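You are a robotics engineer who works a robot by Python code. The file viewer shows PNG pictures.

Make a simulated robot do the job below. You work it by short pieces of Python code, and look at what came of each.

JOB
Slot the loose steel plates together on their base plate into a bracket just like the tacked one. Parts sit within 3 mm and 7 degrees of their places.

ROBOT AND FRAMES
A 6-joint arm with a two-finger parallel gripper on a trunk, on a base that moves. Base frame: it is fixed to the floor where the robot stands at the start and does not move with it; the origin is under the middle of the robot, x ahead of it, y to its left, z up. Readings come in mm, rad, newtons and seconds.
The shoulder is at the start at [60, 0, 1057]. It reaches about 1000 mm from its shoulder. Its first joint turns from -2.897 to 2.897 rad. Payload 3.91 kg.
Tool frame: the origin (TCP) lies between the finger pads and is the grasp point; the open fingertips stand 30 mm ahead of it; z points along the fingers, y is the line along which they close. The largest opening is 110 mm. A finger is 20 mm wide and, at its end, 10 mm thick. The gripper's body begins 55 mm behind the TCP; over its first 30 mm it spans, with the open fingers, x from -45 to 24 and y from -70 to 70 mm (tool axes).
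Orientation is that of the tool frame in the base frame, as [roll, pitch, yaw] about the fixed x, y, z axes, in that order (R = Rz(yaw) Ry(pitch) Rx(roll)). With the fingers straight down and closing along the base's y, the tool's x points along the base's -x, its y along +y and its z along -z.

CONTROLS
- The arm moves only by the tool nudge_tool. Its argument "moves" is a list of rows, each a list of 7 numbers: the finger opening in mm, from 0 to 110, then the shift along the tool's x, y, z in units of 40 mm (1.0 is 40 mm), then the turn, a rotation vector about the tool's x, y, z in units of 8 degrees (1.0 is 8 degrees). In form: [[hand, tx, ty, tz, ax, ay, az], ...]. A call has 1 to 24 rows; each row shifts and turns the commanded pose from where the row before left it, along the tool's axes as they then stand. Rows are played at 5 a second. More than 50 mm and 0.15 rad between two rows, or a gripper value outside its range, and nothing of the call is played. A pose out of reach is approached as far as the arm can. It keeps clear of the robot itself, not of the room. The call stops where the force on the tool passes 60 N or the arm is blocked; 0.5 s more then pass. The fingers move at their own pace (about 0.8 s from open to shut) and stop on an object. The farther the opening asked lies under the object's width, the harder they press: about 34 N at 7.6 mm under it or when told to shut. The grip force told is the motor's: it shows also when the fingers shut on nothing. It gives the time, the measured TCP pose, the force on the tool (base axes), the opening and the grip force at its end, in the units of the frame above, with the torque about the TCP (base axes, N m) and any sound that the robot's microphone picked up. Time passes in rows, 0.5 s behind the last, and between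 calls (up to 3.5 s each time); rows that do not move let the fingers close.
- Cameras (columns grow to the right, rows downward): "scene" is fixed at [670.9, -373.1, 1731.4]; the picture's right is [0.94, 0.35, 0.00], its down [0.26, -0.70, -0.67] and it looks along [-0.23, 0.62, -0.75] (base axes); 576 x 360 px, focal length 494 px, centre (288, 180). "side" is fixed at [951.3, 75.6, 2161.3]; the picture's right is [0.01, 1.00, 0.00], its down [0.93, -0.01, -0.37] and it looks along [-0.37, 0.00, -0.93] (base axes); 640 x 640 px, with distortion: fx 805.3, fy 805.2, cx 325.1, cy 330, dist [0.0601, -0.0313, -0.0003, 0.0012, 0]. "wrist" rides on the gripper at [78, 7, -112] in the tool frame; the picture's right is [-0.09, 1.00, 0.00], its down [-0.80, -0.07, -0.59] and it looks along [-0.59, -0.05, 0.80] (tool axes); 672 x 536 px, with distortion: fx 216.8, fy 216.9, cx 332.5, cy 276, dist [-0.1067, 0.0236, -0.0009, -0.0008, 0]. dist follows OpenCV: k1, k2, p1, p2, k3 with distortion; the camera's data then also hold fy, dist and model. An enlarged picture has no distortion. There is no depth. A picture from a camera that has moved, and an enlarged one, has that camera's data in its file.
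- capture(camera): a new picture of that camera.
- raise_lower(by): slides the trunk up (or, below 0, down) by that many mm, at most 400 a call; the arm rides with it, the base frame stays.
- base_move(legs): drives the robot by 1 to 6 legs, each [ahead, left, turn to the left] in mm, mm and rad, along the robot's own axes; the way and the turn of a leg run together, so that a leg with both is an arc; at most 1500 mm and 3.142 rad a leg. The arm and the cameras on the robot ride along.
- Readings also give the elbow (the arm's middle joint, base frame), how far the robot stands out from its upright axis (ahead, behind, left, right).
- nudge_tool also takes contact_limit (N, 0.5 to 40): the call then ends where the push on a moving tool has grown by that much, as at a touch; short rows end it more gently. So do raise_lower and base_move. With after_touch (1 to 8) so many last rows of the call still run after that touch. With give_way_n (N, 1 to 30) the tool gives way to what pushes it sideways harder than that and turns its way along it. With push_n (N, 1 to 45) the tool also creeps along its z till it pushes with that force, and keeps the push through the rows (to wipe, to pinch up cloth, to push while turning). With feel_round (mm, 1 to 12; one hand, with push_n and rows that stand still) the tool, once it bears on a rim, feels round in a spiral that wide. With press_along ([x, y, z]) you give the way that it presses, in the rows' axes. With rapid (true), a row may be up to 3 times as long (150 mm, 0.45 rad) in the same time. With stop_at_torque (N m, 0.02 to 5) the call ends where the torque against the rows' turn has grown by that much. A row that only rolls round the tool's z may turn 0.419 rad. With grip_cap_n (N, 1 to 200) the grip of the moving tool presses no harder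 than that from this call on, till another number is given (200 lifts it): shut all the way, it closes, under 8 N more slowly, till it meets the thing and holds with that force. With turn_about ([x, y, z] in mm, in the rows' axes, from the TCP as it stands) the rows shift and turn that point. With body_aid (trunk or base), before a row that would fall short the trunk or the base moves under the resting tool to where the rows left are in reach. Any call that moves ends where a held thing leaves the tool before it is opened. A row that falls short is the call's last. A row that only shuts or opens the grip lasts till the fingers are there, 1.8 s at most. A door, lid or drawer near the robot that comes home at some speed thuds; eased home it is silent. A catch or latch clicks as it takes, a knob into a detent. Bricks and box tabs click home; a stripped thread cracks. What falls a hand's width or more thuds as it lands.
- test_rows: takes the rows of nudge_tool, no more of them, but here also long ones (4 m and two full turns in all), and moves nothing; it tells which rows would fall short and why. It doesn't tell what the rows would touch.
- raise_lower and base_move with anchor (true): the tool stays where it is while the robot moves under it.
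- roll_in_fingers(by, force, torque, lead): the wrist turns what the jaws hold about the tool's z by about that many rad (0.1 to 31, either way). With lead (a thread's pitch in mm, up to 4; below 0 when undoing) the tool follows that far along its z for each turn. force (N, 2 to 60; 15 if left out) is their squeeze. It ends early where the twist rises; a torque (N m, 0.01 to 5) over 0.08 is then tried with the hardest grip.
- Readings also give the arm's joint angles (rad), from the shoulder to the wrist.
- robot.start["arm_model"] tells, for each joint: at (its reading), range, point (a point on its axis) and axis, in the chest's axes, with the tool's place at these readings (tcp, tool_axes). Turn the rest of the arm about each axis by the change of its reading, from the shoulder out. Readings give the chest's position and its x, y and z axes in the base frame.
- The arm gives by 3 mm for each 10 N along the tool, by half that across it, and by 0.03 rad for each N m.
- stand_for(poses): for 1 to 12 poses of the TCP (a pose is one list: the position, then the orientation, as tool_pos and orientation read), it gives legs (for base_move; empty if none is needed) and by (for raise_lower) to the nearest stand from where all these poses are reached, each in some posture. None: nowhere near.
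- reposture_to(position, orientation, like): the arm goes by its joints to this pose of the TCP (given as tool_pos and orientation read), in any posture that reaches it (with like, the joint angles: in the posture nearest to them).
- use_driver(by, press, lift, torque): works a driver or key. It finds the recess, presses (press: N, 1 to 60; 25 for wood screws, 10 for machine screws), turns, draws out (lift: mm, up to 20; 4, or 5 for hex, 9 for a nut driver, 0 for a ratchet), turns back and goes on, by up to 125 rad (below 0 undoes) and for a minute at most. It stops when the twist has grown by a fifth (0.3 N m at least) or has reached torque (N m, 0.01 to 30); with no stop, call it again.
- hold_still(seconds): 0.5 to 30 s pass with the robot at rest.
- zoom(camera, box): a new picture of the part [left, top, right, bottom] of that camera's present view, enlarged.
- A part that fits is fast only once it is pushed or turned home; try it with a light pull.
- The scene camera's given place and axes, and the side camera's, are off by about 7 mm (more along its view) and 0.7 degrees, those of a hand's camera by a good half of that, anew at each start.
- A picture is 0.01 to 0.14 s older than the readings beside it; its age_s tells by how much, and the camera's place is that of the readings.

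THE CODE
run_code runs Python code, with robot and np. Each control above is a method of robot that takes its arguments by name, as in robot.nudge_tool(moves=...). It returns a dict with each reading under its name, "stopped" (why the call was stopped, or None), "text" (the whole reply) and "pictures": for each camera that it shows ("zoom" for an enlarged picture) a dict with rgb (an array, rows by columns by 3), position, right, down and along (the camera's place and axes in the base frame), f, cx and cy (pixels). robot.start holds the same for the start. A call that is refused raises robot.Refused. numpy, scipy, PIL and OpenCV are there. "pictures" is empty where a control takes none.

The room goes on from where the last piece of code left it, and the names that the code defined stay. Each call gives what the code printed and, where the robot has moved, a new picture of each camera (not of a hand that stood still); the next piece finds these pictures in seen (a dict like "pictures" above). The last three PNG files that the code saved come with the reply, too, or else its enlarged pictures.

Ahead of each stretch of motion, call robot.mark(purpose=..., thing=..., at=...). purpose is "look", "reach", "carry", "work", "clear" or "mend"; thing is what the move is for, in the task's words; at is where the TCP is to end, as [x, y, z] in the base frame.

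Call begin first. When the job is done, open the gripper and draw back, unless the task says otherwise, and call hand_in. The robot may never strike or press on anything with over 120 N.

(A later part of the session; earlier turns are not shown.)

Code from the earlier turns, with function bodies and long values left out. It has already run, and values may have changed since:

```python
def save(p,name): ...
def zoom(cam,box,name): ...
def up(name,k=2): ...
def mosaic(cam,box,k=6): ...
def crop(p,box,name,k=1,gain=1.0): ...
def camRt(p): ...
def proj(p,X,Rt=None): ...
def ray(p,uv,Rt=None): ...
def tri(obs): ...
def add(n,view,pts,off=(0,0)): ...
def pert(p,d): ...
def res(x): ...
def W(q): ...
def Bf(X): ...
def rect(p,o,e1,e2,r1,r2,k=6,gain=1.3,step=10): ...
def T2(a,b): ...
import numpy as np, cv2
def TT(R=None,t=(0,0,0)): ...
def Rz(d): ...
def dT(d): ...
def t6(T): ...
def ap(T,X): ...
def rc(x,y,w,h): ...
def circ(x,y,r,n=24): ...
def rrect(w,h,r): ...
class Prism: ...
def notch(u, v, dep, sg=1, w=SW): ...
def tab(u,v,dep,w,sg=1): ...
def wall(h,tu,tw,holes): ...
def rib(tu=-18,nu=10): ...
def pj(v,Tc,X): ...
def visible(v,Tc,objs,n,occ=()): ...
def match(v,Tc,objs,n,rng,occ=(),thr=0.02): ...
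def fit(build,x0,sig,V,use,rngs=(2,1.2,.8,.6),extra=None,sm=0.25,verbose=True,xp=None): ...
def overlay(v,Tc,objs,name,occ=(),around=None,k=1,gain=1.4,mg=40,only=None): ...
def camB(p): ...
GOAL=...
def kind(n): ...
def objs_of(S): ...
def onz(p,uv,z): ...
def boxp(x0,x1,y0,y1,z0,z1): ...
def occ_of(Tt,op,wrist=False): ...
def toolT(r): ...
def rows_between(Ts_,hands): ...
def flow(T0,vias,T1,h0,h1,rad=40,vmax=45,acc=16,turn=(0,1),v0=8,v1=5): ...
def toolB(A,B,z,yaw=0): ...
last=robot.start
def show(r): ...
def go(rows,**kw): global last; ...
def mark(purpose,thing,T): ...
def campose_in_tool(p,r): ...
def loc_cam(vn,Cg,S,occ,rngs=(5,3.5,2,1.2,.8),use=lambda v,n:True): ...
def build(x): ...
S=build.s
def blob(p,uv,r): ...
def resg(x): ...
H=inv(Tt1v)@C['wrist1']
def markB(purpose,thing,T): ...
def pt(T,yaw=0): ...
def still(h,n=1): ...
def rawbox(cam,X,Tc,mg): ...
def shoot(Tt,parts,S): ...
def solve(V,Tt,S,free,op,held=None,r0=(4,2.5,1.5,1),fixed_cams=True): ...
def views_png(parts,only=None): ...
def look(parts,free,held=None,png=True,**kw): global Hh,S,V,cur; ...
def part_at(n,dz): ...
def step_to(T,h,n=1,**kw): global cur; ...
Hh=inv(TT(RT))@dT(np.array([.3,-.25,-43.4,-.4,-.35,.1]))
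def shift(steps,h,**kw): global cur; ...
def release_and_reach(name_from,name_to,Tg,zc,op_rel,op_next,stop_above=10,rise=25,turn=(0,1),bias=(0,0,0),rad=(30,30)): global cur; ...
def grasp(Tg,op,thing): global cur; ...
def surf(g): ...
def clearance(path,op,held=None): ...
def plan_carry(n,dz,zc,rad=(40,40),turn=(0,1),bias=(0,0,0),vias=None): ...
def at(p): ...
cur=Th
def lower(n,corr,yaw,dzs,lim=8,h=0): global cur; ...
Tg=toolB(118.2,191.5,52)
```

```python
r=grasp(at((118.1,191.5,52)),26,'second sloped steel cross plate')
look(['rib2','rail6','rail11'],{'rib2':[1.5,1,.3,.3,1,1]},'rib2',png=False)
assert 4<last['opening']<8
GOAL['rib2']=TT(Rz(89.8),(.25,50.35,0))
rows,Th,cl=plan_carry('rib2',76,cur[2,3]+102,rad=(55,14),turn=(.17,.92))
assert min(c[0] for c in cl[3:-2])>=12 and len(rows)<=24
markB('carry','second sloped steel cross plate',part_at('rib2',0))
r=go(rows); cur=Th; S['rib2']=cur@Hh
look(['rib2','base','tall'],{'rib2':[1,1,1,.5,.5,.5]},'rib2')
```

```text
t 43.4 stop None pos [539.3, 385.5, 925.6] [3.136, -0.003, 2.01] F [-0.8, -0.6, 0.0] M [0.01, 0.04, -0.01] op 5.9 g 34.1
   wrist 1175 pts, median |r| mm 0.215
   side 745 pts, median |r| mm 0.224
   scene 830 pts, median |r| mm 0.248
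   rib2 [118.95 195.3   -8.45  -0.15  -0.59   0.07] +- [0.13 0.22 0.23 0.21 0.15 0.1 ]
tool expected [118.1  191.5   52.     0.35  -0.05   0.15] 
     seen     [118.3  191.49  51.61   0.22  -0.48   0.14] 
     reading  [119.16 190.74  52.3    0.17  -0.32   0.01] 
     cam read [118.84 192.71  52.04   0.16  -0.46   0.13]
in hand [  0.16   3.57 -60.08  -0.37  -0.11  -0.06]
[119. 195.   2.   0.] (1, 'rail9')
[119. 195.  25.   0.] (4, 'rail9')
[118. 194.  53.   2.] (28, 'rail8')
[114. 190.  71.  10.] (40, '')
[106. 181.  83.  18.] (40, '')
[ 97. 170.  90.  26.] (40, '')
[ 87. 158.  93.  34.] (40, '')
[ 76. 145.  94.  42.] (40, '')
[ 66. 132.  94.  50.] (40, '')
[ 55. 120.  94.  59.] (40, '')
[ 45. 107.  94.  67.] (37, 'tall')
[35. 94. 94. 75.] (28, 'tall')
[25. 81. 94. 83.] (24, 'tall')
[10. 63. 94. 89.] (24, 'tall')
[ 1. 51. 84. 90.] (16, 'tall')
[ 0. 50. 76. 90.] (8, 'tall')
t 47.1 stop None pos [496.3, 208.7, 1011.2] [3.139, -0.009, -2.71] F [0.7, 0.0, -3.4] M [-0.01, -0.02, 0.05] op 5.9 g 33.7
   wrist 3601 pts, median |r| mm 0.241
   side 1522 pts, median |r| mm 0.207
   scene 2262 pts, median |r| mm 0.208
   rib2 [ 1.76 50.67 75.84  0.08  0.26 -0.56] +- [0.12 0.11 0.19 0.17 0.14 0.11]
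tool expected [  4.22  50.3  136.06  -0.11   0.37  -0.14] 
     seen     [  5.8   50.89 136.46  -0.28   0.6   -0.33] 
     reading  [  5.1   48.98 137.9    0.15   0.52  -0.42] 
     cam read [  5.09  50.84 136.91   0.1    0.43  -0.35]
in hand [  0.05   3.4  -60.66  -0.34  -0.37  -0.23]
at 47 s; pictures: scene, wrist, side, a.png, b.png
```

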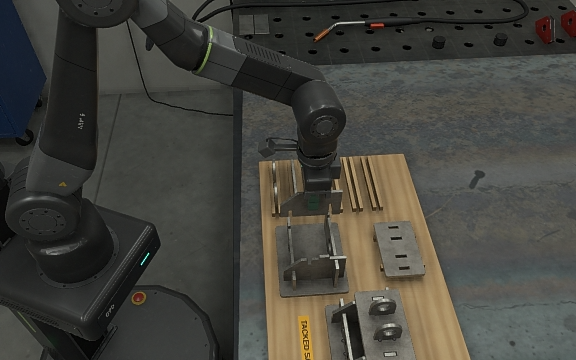

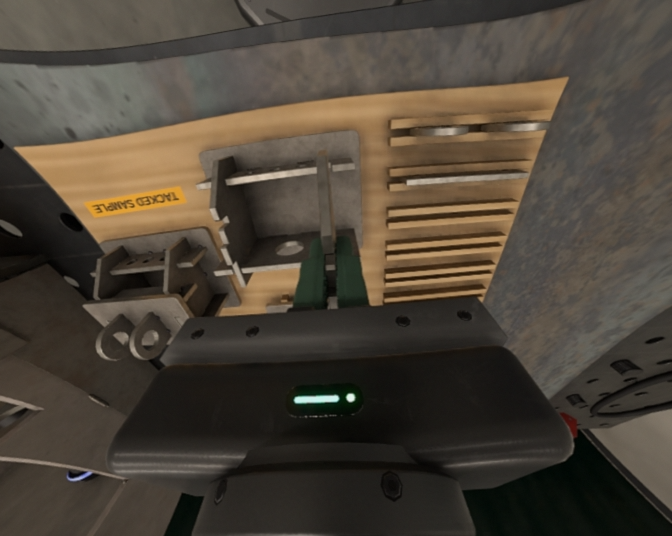

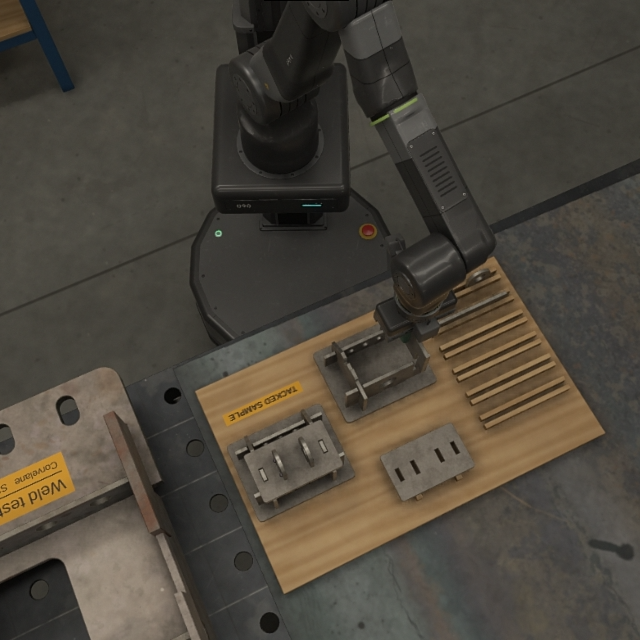

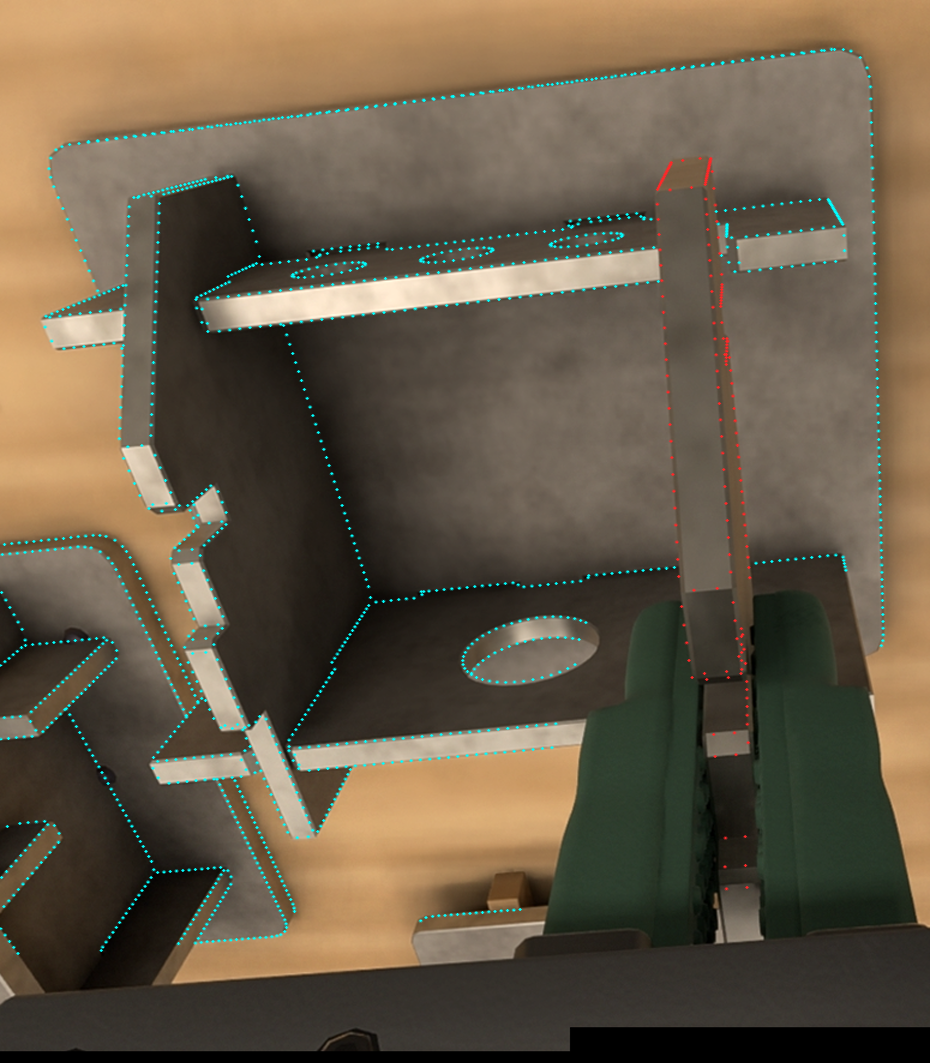

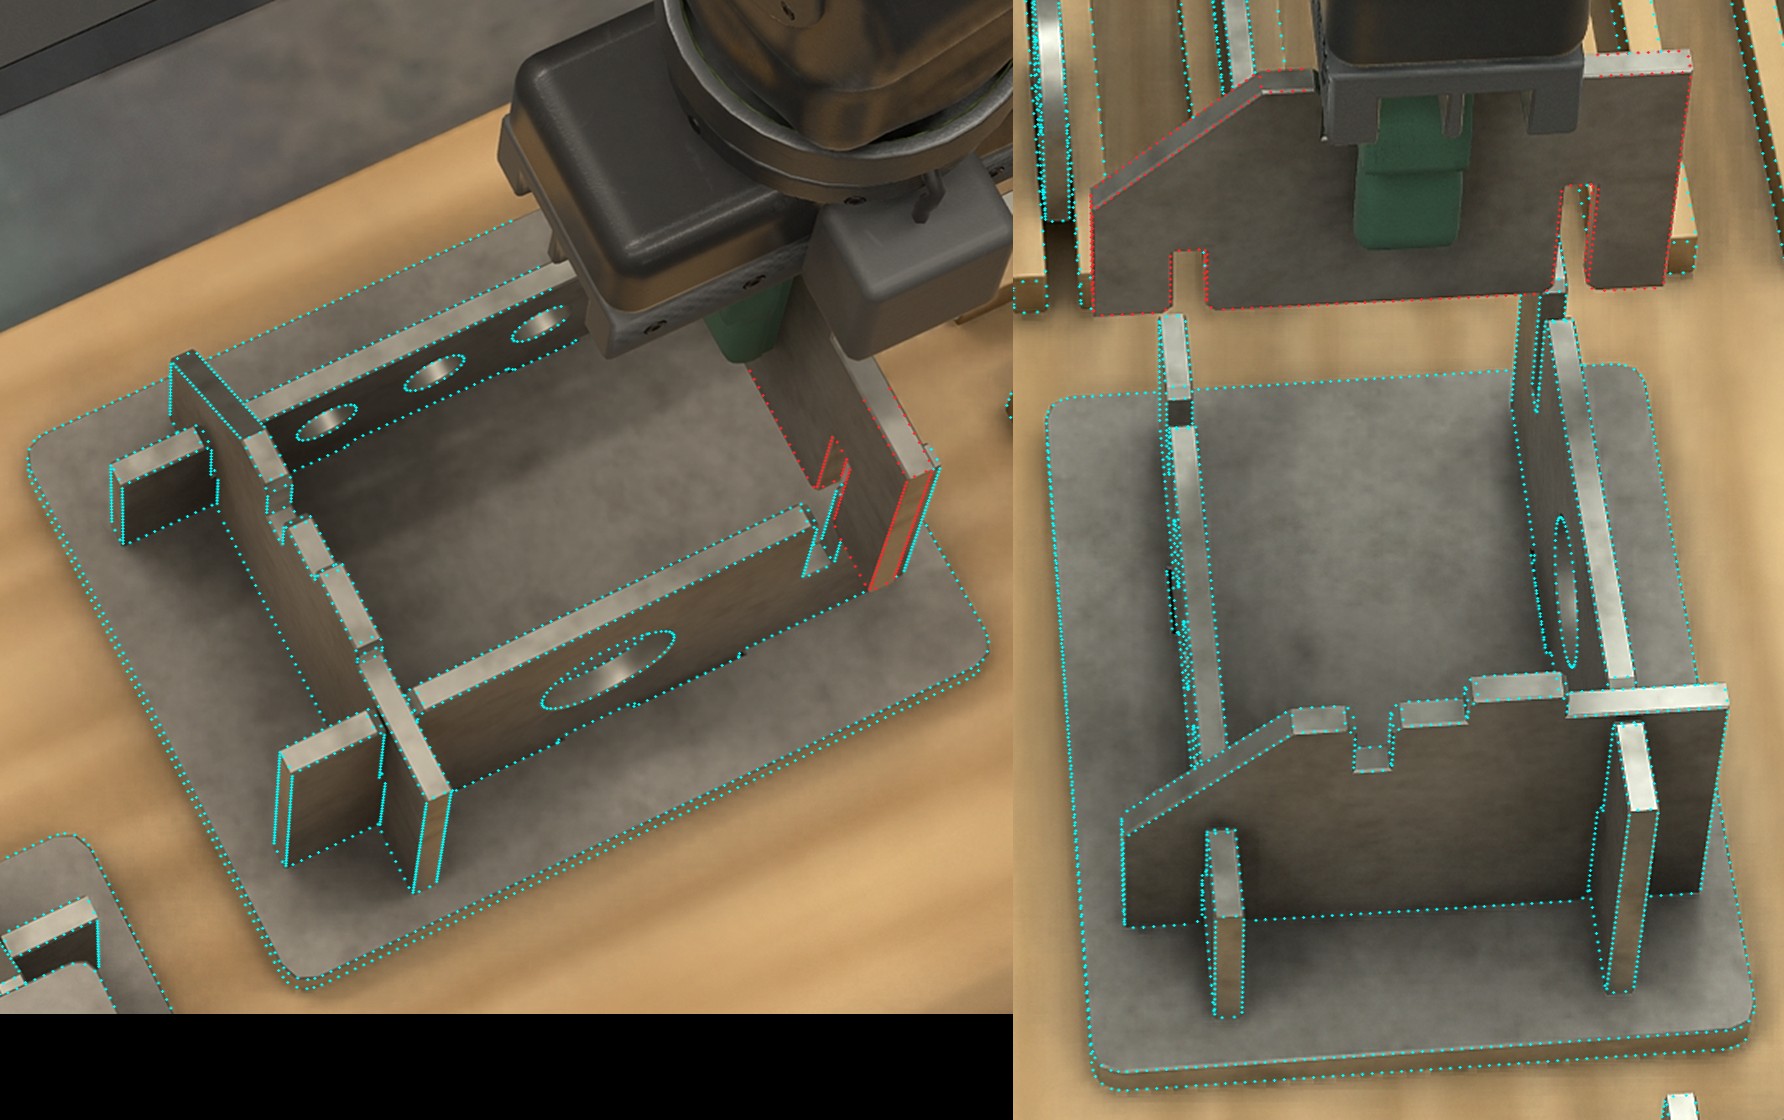

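```python
r=lower('rib2',(-1.2,-.35),.2,[3,4,5,5,5,5,5])
look(['rib2','base','tall'],{'rib2':[1,1,1,.5,.5,.5],'tall':[1,1,.05,.05,1,.5]},'rib2')
```

```text
t 48.8 stop None pos [496.9, 208.9, 979.8] [3.141, -0.009, -2.703] F [-0.9, 0.5, -3.6] M [0.01, -0.01, -0.01] op 5.9 g 33.7
went -31.40000000000009 of -32
   wrist 3021 pts, median |r| mm 0.223
   side 1472 pts, median |r| mm 0.201
   scene 1984 pts, median |r| mm 0.207
   rib2 [ 0.27 49.39 44.95  0.07  0.41 -0.01] +- [0.12 0.12 0.2  0.17 0.14 0.11]
   tall [40.1   0.24 -0.08 -0.02  0.24  0.33] +- [0.1  0.1  0.05 0.05 0.11 0.06]
tool expected [  4.6   50.54 105.06  -0.28   0.6   -0.13] 
     seen     [  4.65  49.6  105.65  -0.33   0.76   0.1 ] 
     reading  [  5.73  48.9  106.5    0.03   0.52  -0.02] 
     cam read [  4.47  50.18 105.56  -0.03   0.55   0.02]
in hand [  0.15   3.56 -60.75  -0.36  -0.4   -0.11]
at 49 s; pictures: scene, wrist, side, a.png, b.png
```

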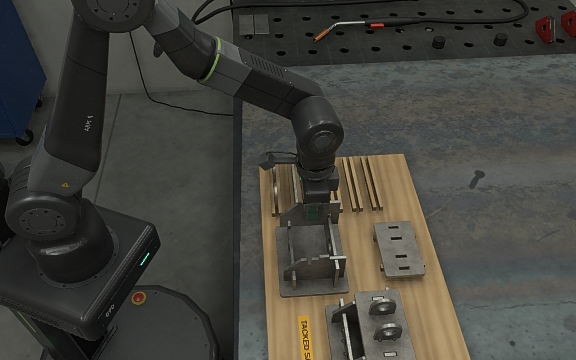

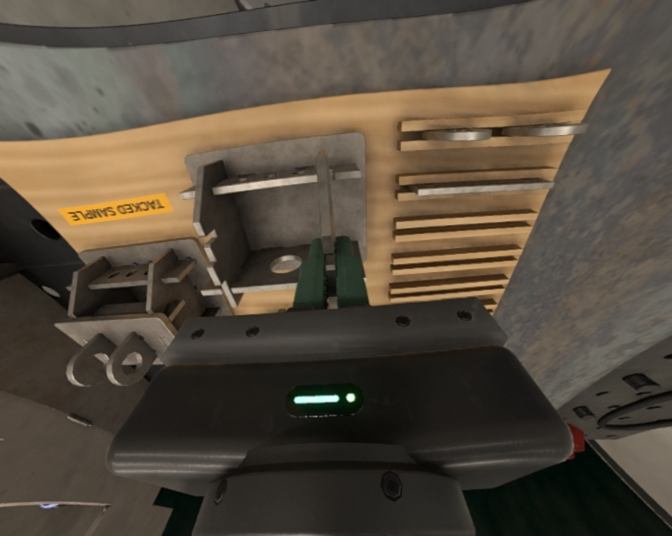

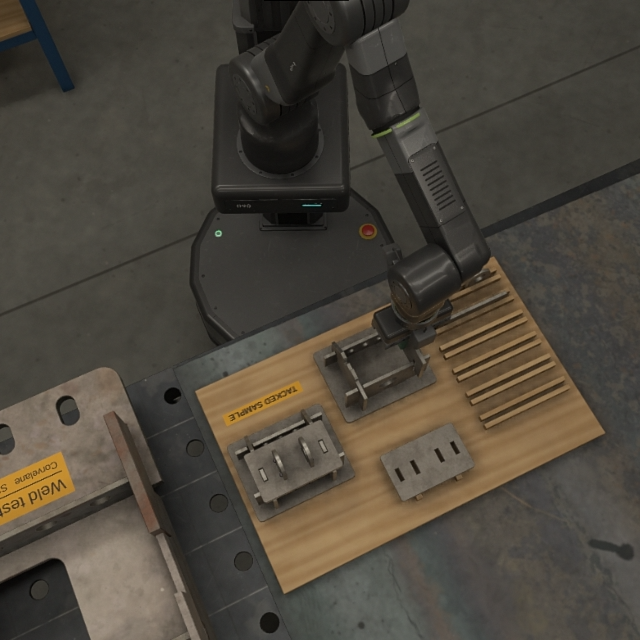

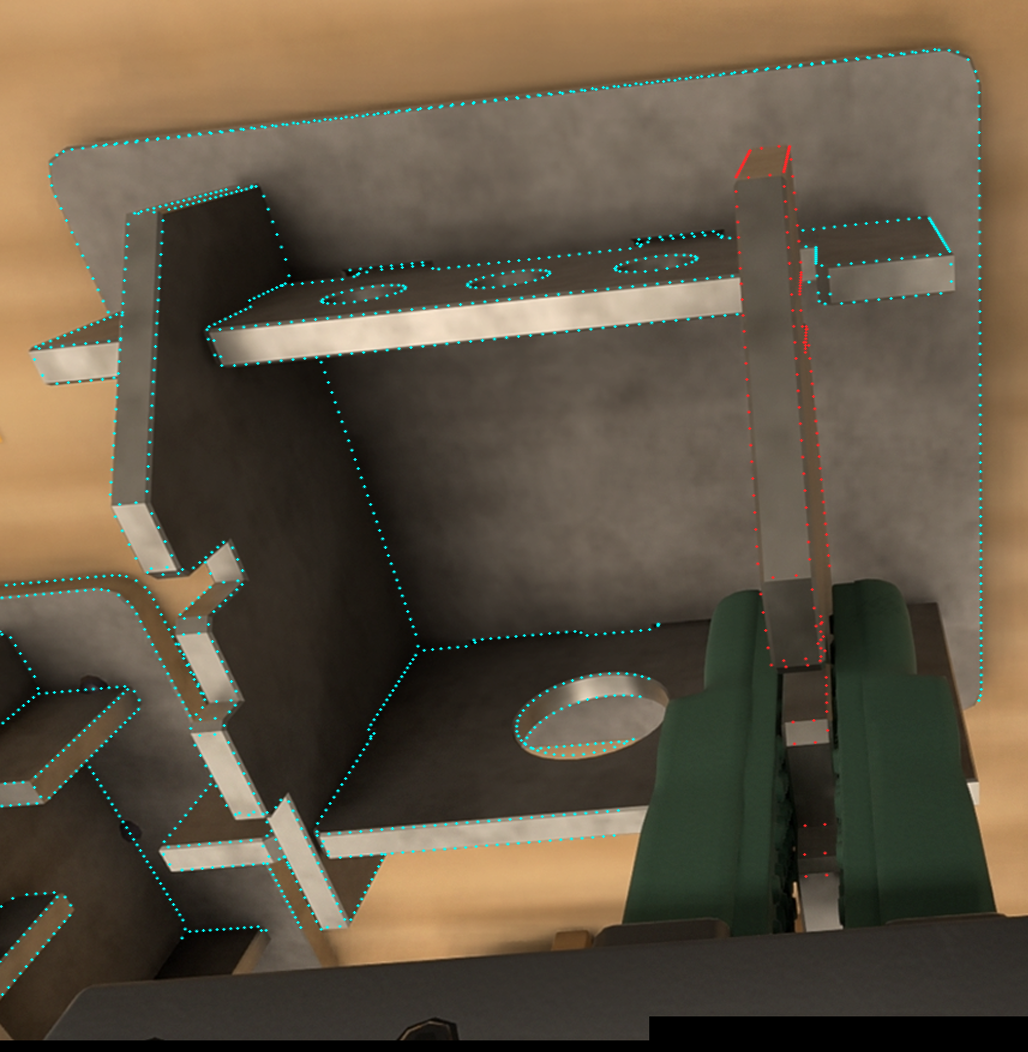

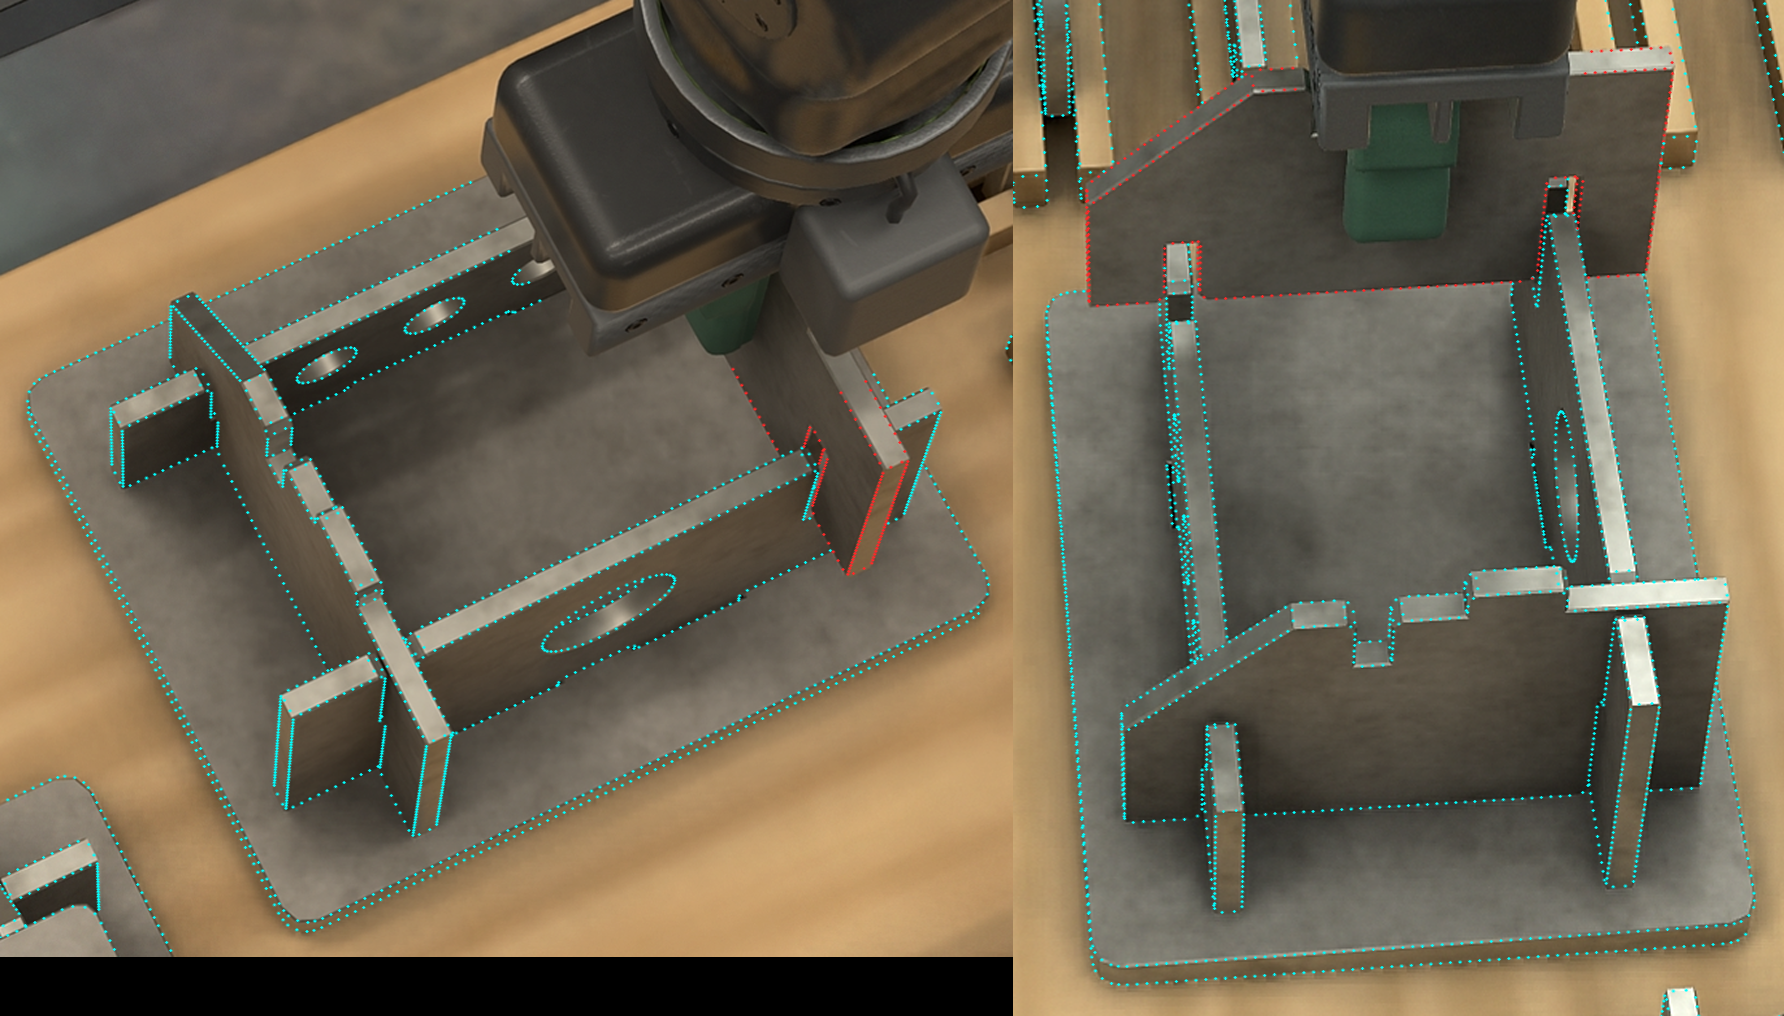

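```python
r=lower('rib2',(-.1,.7),0,[4,5,5,5,5,5,5,5,4,4])
look(['rib2','base','tall'],{'rib2':[1,1,1,.5,.5,.5],'tall':[1,1,.05,.05,1,.5],'low':[1,1,.05,.05,1,.5],'rib1':[1,1,.5,.3,1,.5]},'rib2')
```

```text
t 51.6 stop stopped in row 10: the force on the tool changed by as much as was asked; the commanded pose now lies on the row's line, as far along as the tool got pos [495.5, 207.6, 934.0] [3.14, -0.009, -2.703] F [-0.7, -0.4, -3.2] M [0.0, 0.0, 0.0] op 5.9 g 34.1
went -45.799999999999955 of -47
   wrist 2102 pts, median |r| mm 0.210
   side 1411 pts, median |r| mm 0.211
   scene 1805 pts, median |r| mm 0.199
   rib2 [ 1.   50.19  0.23  0.01  0.11 -0.12] +- [0.13 0.14 0.22 0.19 0.14 0.11]
   tall [40.32  0.17 -0.08 -0.02  0.35 -0.01] +- [0.11 0.11 0.05 0.05 0.12 0.07]
   low [-39.78   0.12  -0.01   0.     0.5   -0.03] +- [0.09 0.12 0.05 0.05 0.17 0.06]
   rib1 [  0.87 -49.88  -0.17  -0.24  -0.08  -0.25] +- [0.11 0.11 0.14 0.13 0.12 0.08]
tool expected [ 4.55 50.3  59.85 -0.33  0.76  0.1 ] 
     seen     [ 4.8  50.41 60.69 -0.38  0.72  0.09] 
     reading  [ 3.91 48.32 60.7   0.09  0.52 -0.02] 
     cam read [ 5.62 51.17 61.34  0.04  0.48  0.1 ]
in hand [  0.19   3.04 -60.5   -0.61  -0.39  -0.21]
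at 52 s; pictures: scene, wrist, side, a.png, b.png
```

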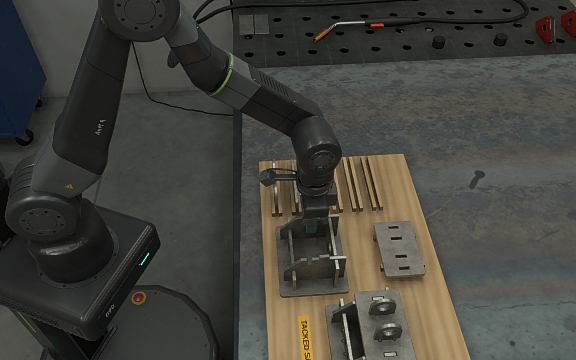

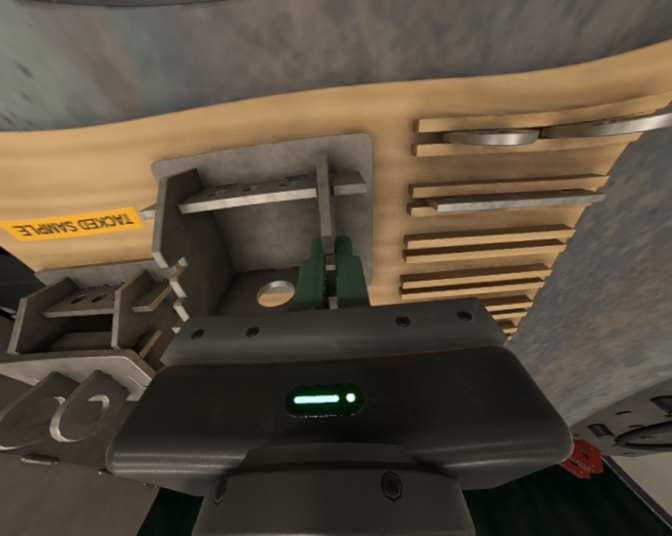

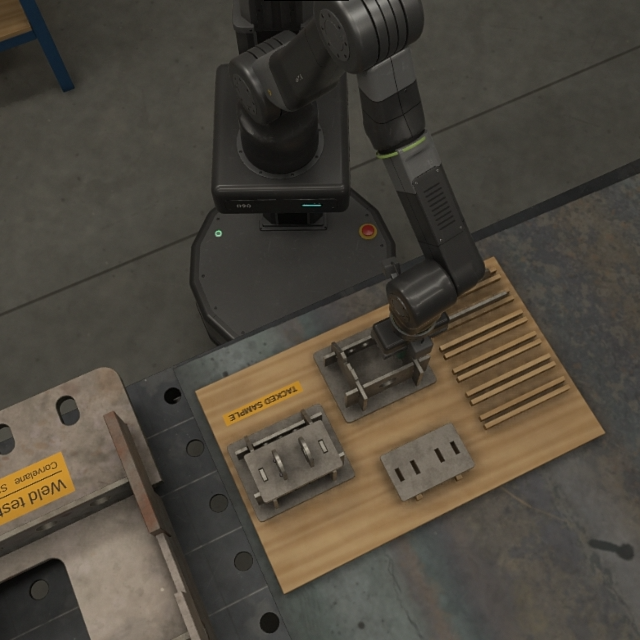

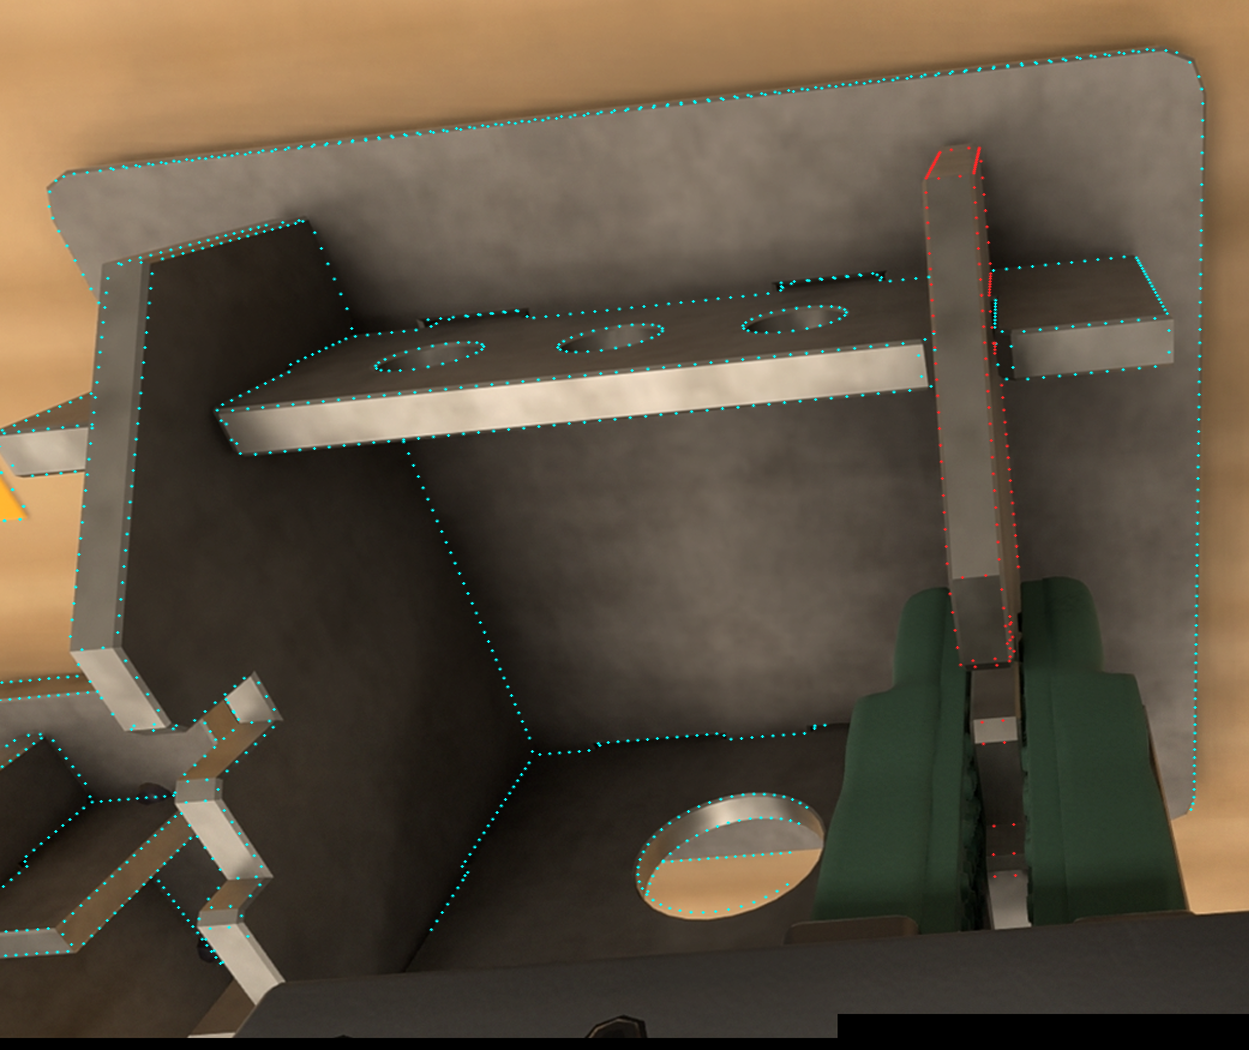

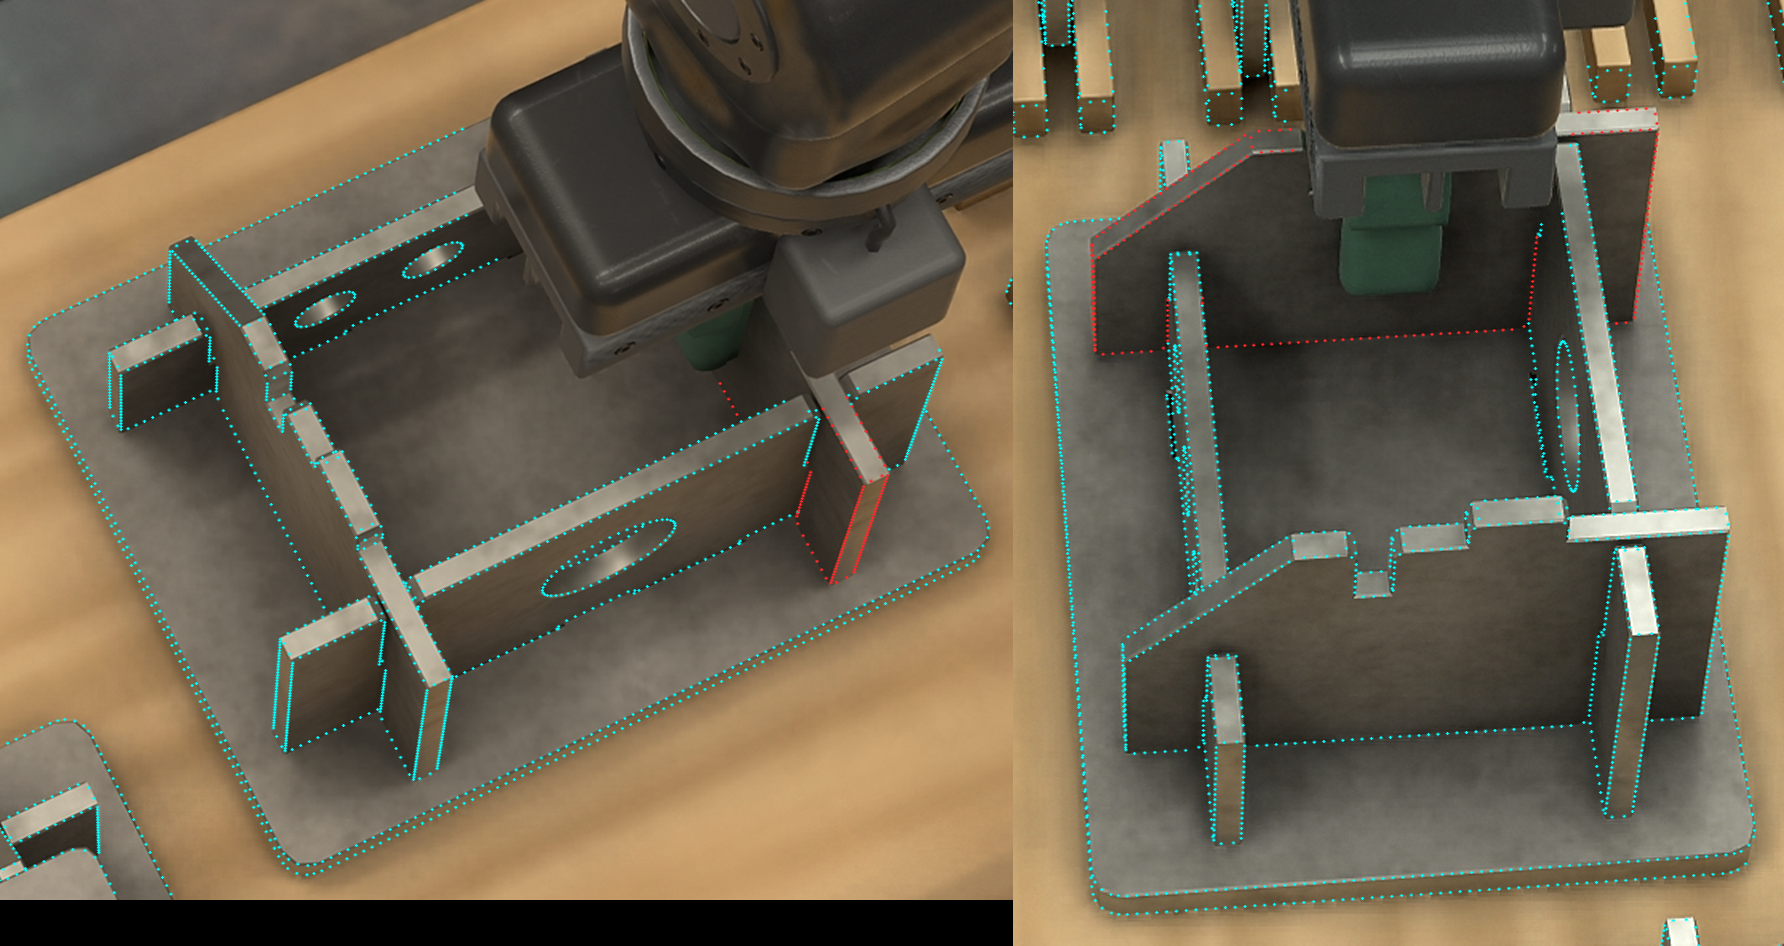

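```python
Tg=toolB(-16.8,195.25,37)
r=release_and_reach('second sloped steel cross plate','steel tie bar',Tg,128,26,26,rise=52,rad=(15,40),turn=(.02,.8),stop_above=12)
look(['tie','base','tall'],{'rib2':[1,1,.5,.3,1,.5],'rib1':[1,1,.5,.3,1,.5]})
```

```text
t 53.4 stop None pos [495.3, 209.2, 986.1] [3.141, -0.011, -2.703] F [0.3, -0.6, -0.6] M [-0.01, 0.02, -0.02] op 26.0 g 0.1
[[5.0, 50.0, 113.0], [4.0, 57.0, 126.0], [2.0, 73.0, 128.0], [-0.0, 85.0, 128.0], [-2.0, 98.0, 128.0], [-4.0, 110.0, 128.0], [-6.0, 123.0, 128.0], [-8.0, 135.0, 128.0], [-10.0, 148.0, 128.0], [-12.0, 161.0, 128.0], [-13.0, 173.0, 125.0], [-15.0, 184.0, 119.0], [-16.0, 192.0, 107.0], [-17.0, 195.0, 81.0], [-17.0, 195.0, 59.0], [-17.0, 195.0, 49.0]]
t 56.7 stop None pos [414.9, 333.6, 922.3] [3.135, -0.009, 2.005] F [0.5, 0.2, -0.1] M [0.0, -0.02, -0.01] op 26.0 g 0.1
   wrist 1137 pts, median |r| mm 0.162
   side 2841 pts, median |r| mm 0.219
   scene 3143 pts, median |r| mm 0.220
   rib2 [ 0.91 49.86  0.05 -0.13 -0.03  0.05] +- [0.13 0.13 0.21 0.14 0.13 0.1 ]
   rib1 [  0.8  -49.9   -0.11  -0.19  -0.11  -0.23] +- [0.13 0.14 0.22 0.15 0.13 0.09]
tool expected [-16.8  195.25  49.     0.     0.     0.  ] 
     seen     [-15.68 196.02  48.73   0.43  -0.08  -0.13] 
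     reading  [-15.5  196.63  49.     0.51  -0.38  -0.27] 
     cam read [-14.47 197.72  48.81   0.48  -0.25  -0.14]
at 57 s; pictures: scene, wrist, side, a.png
```

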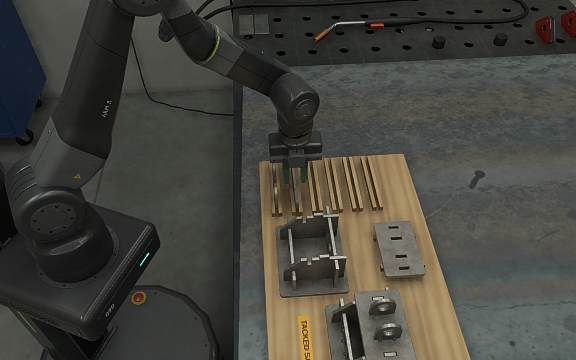

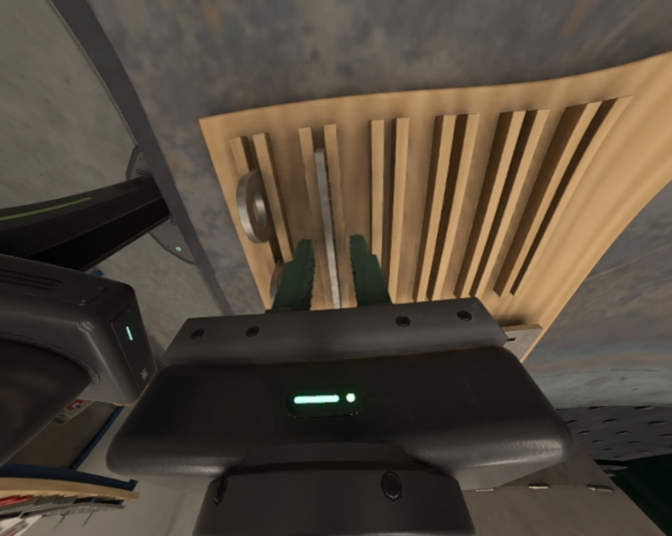

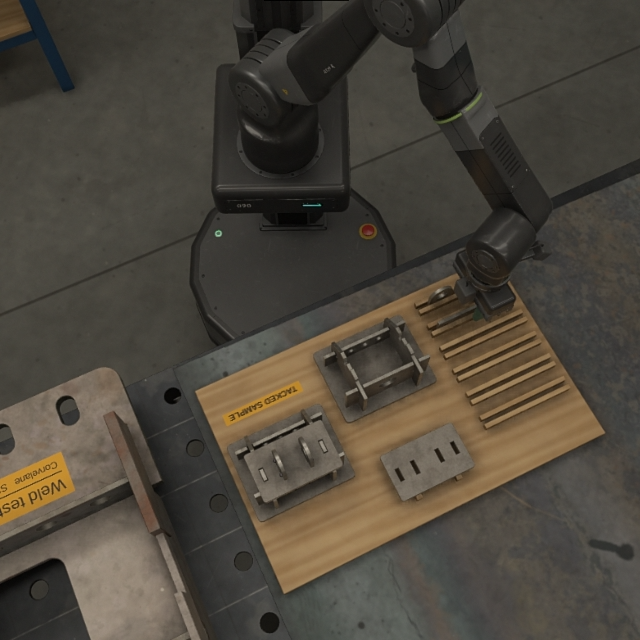

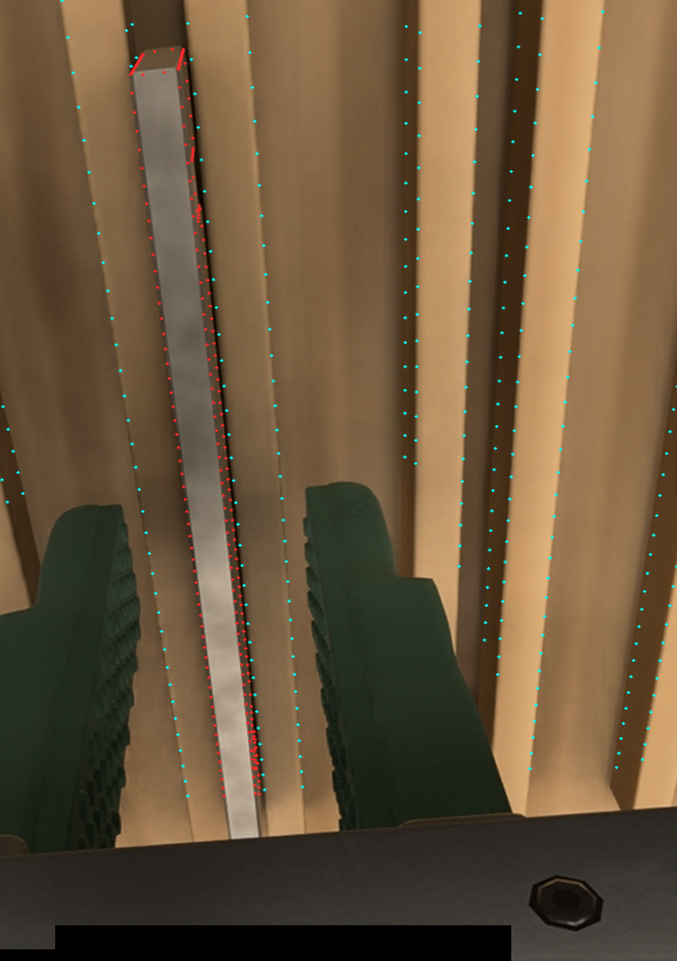

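```python
r=grasp(at((-16.8,195.3,36.8)),26,'steel tie bar')
look(['tie','rail0','rail5'],{'tie':[1.5,1,.3,.3,1,1]},'tie',png=False)
assert 4<last['opening']<8 and abs(last['contact_force'][2])<5
GOAL['tie']=TT(None,(-9.2,0,40))
rows,Th,cl=plan_carry('tie',35.5,cur[2,3]+102,rad=(42,14),bias=(-.3,0,0))
assert min(c[0] for c in cl[3:-2])>=12 and len(rows)<=24
markB('carry','steel tie bar',part_at('tie',0))
r=go(rows); cur=Th; S['tie']=cur@Hh
look(['tie','base','tall'],{'tie':[1,1,1,.7,.5,.5]},'tie')
```

```text
t 58.1 stop None pos [414.6, 332.1, 910.5] [3.136, -0.009, 2.007] F [-0.4, -0.3, -0.4] M [0.05, 0.02, 0.02] op 5.5 g 33.7
   wrist 1054 pts, median |r| mm 0.161
   side 941 pts, median |r| mm 0.238
   scene 1486 pts, median |r| mm 0.196
   tie [-17.   195.45  -8.54   0.02  -0.01  -0.29] +- [0.16 0.25 0.26 0.26 0.36 0.11]
tool expected [-16.8  195.3   36.8    0.43  -0.08  -0.13] 
     seen     [-17.26 194.72  36.26   0.41  -0.04  -0.07] 
     reading  [-16.41 195.4   37.2    0.52  -0.32  -0.16] 
     cam read [-16.26 195.09  37.1    0.5   -0.22  -0.02]
in hand [  0.23   0.41 -44.81  -0.39   0.02  -0.22]
[-17. 195.   2.  -0.] (1, 'rail2')
[-17. 195.  22.  -0.] (3, 'rail2')
[-17. 195.  53.  -0.] (26, 'rail2')
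[-17. 182.  85.  -0.] (40, '')
[-15. 149.  93.  -0.] (38, 'rib2')
[-14. 113.  93.  -0.] (24, 'rib2')
[-12.  78.  93.  -0.] (24, 'rib2')
[-11.  42.  93.  -0.] (24, 'rib2')
[-10.  13.  93.  -0.] (24, 'rib2')
[-10.   0.  83.  -0.] (15, 'rib2')
[-10.   0.  76.   0.] (8, 'rib2')
t 60.8 stop None pos [504.5, 156.8, 996.6] [3.136, -0.009, 2.007] F [-0.2, -0.1, -1.7] M [0.0, 0.02, 0.03] op 5.5 g 34.4
   wrist 1819 pts, median |r| mm 0.201
   side 1540 pts, median |r| mm 0.211
   scene 1822 pts, median |r| mm 0.229
   tie [-9.86 -1.06 76.89  0.22 -0.18 -0.19] +- [0.13 0.19 0.44 0.42 0.27 0.1 ]
tool expected [ -9.75  -0.72 120.3    0.39  -0.02   0.22] 
     seen     [ -9.73  -1.6  123.07   0.39  -0.08  -0.03] 
     reading  [ -9.54  -1.49 123.3    0.52  -0.32  -0.16] 
     cam read [-10.28  -0.27 121.64   0.4   -0.23  -0.07]
in hand [ -0.19   0.23 -46.18  -0.17  -0.11  -0.15]
at 61 s; pictures: scene, wrist, side, a.png, b.png
```

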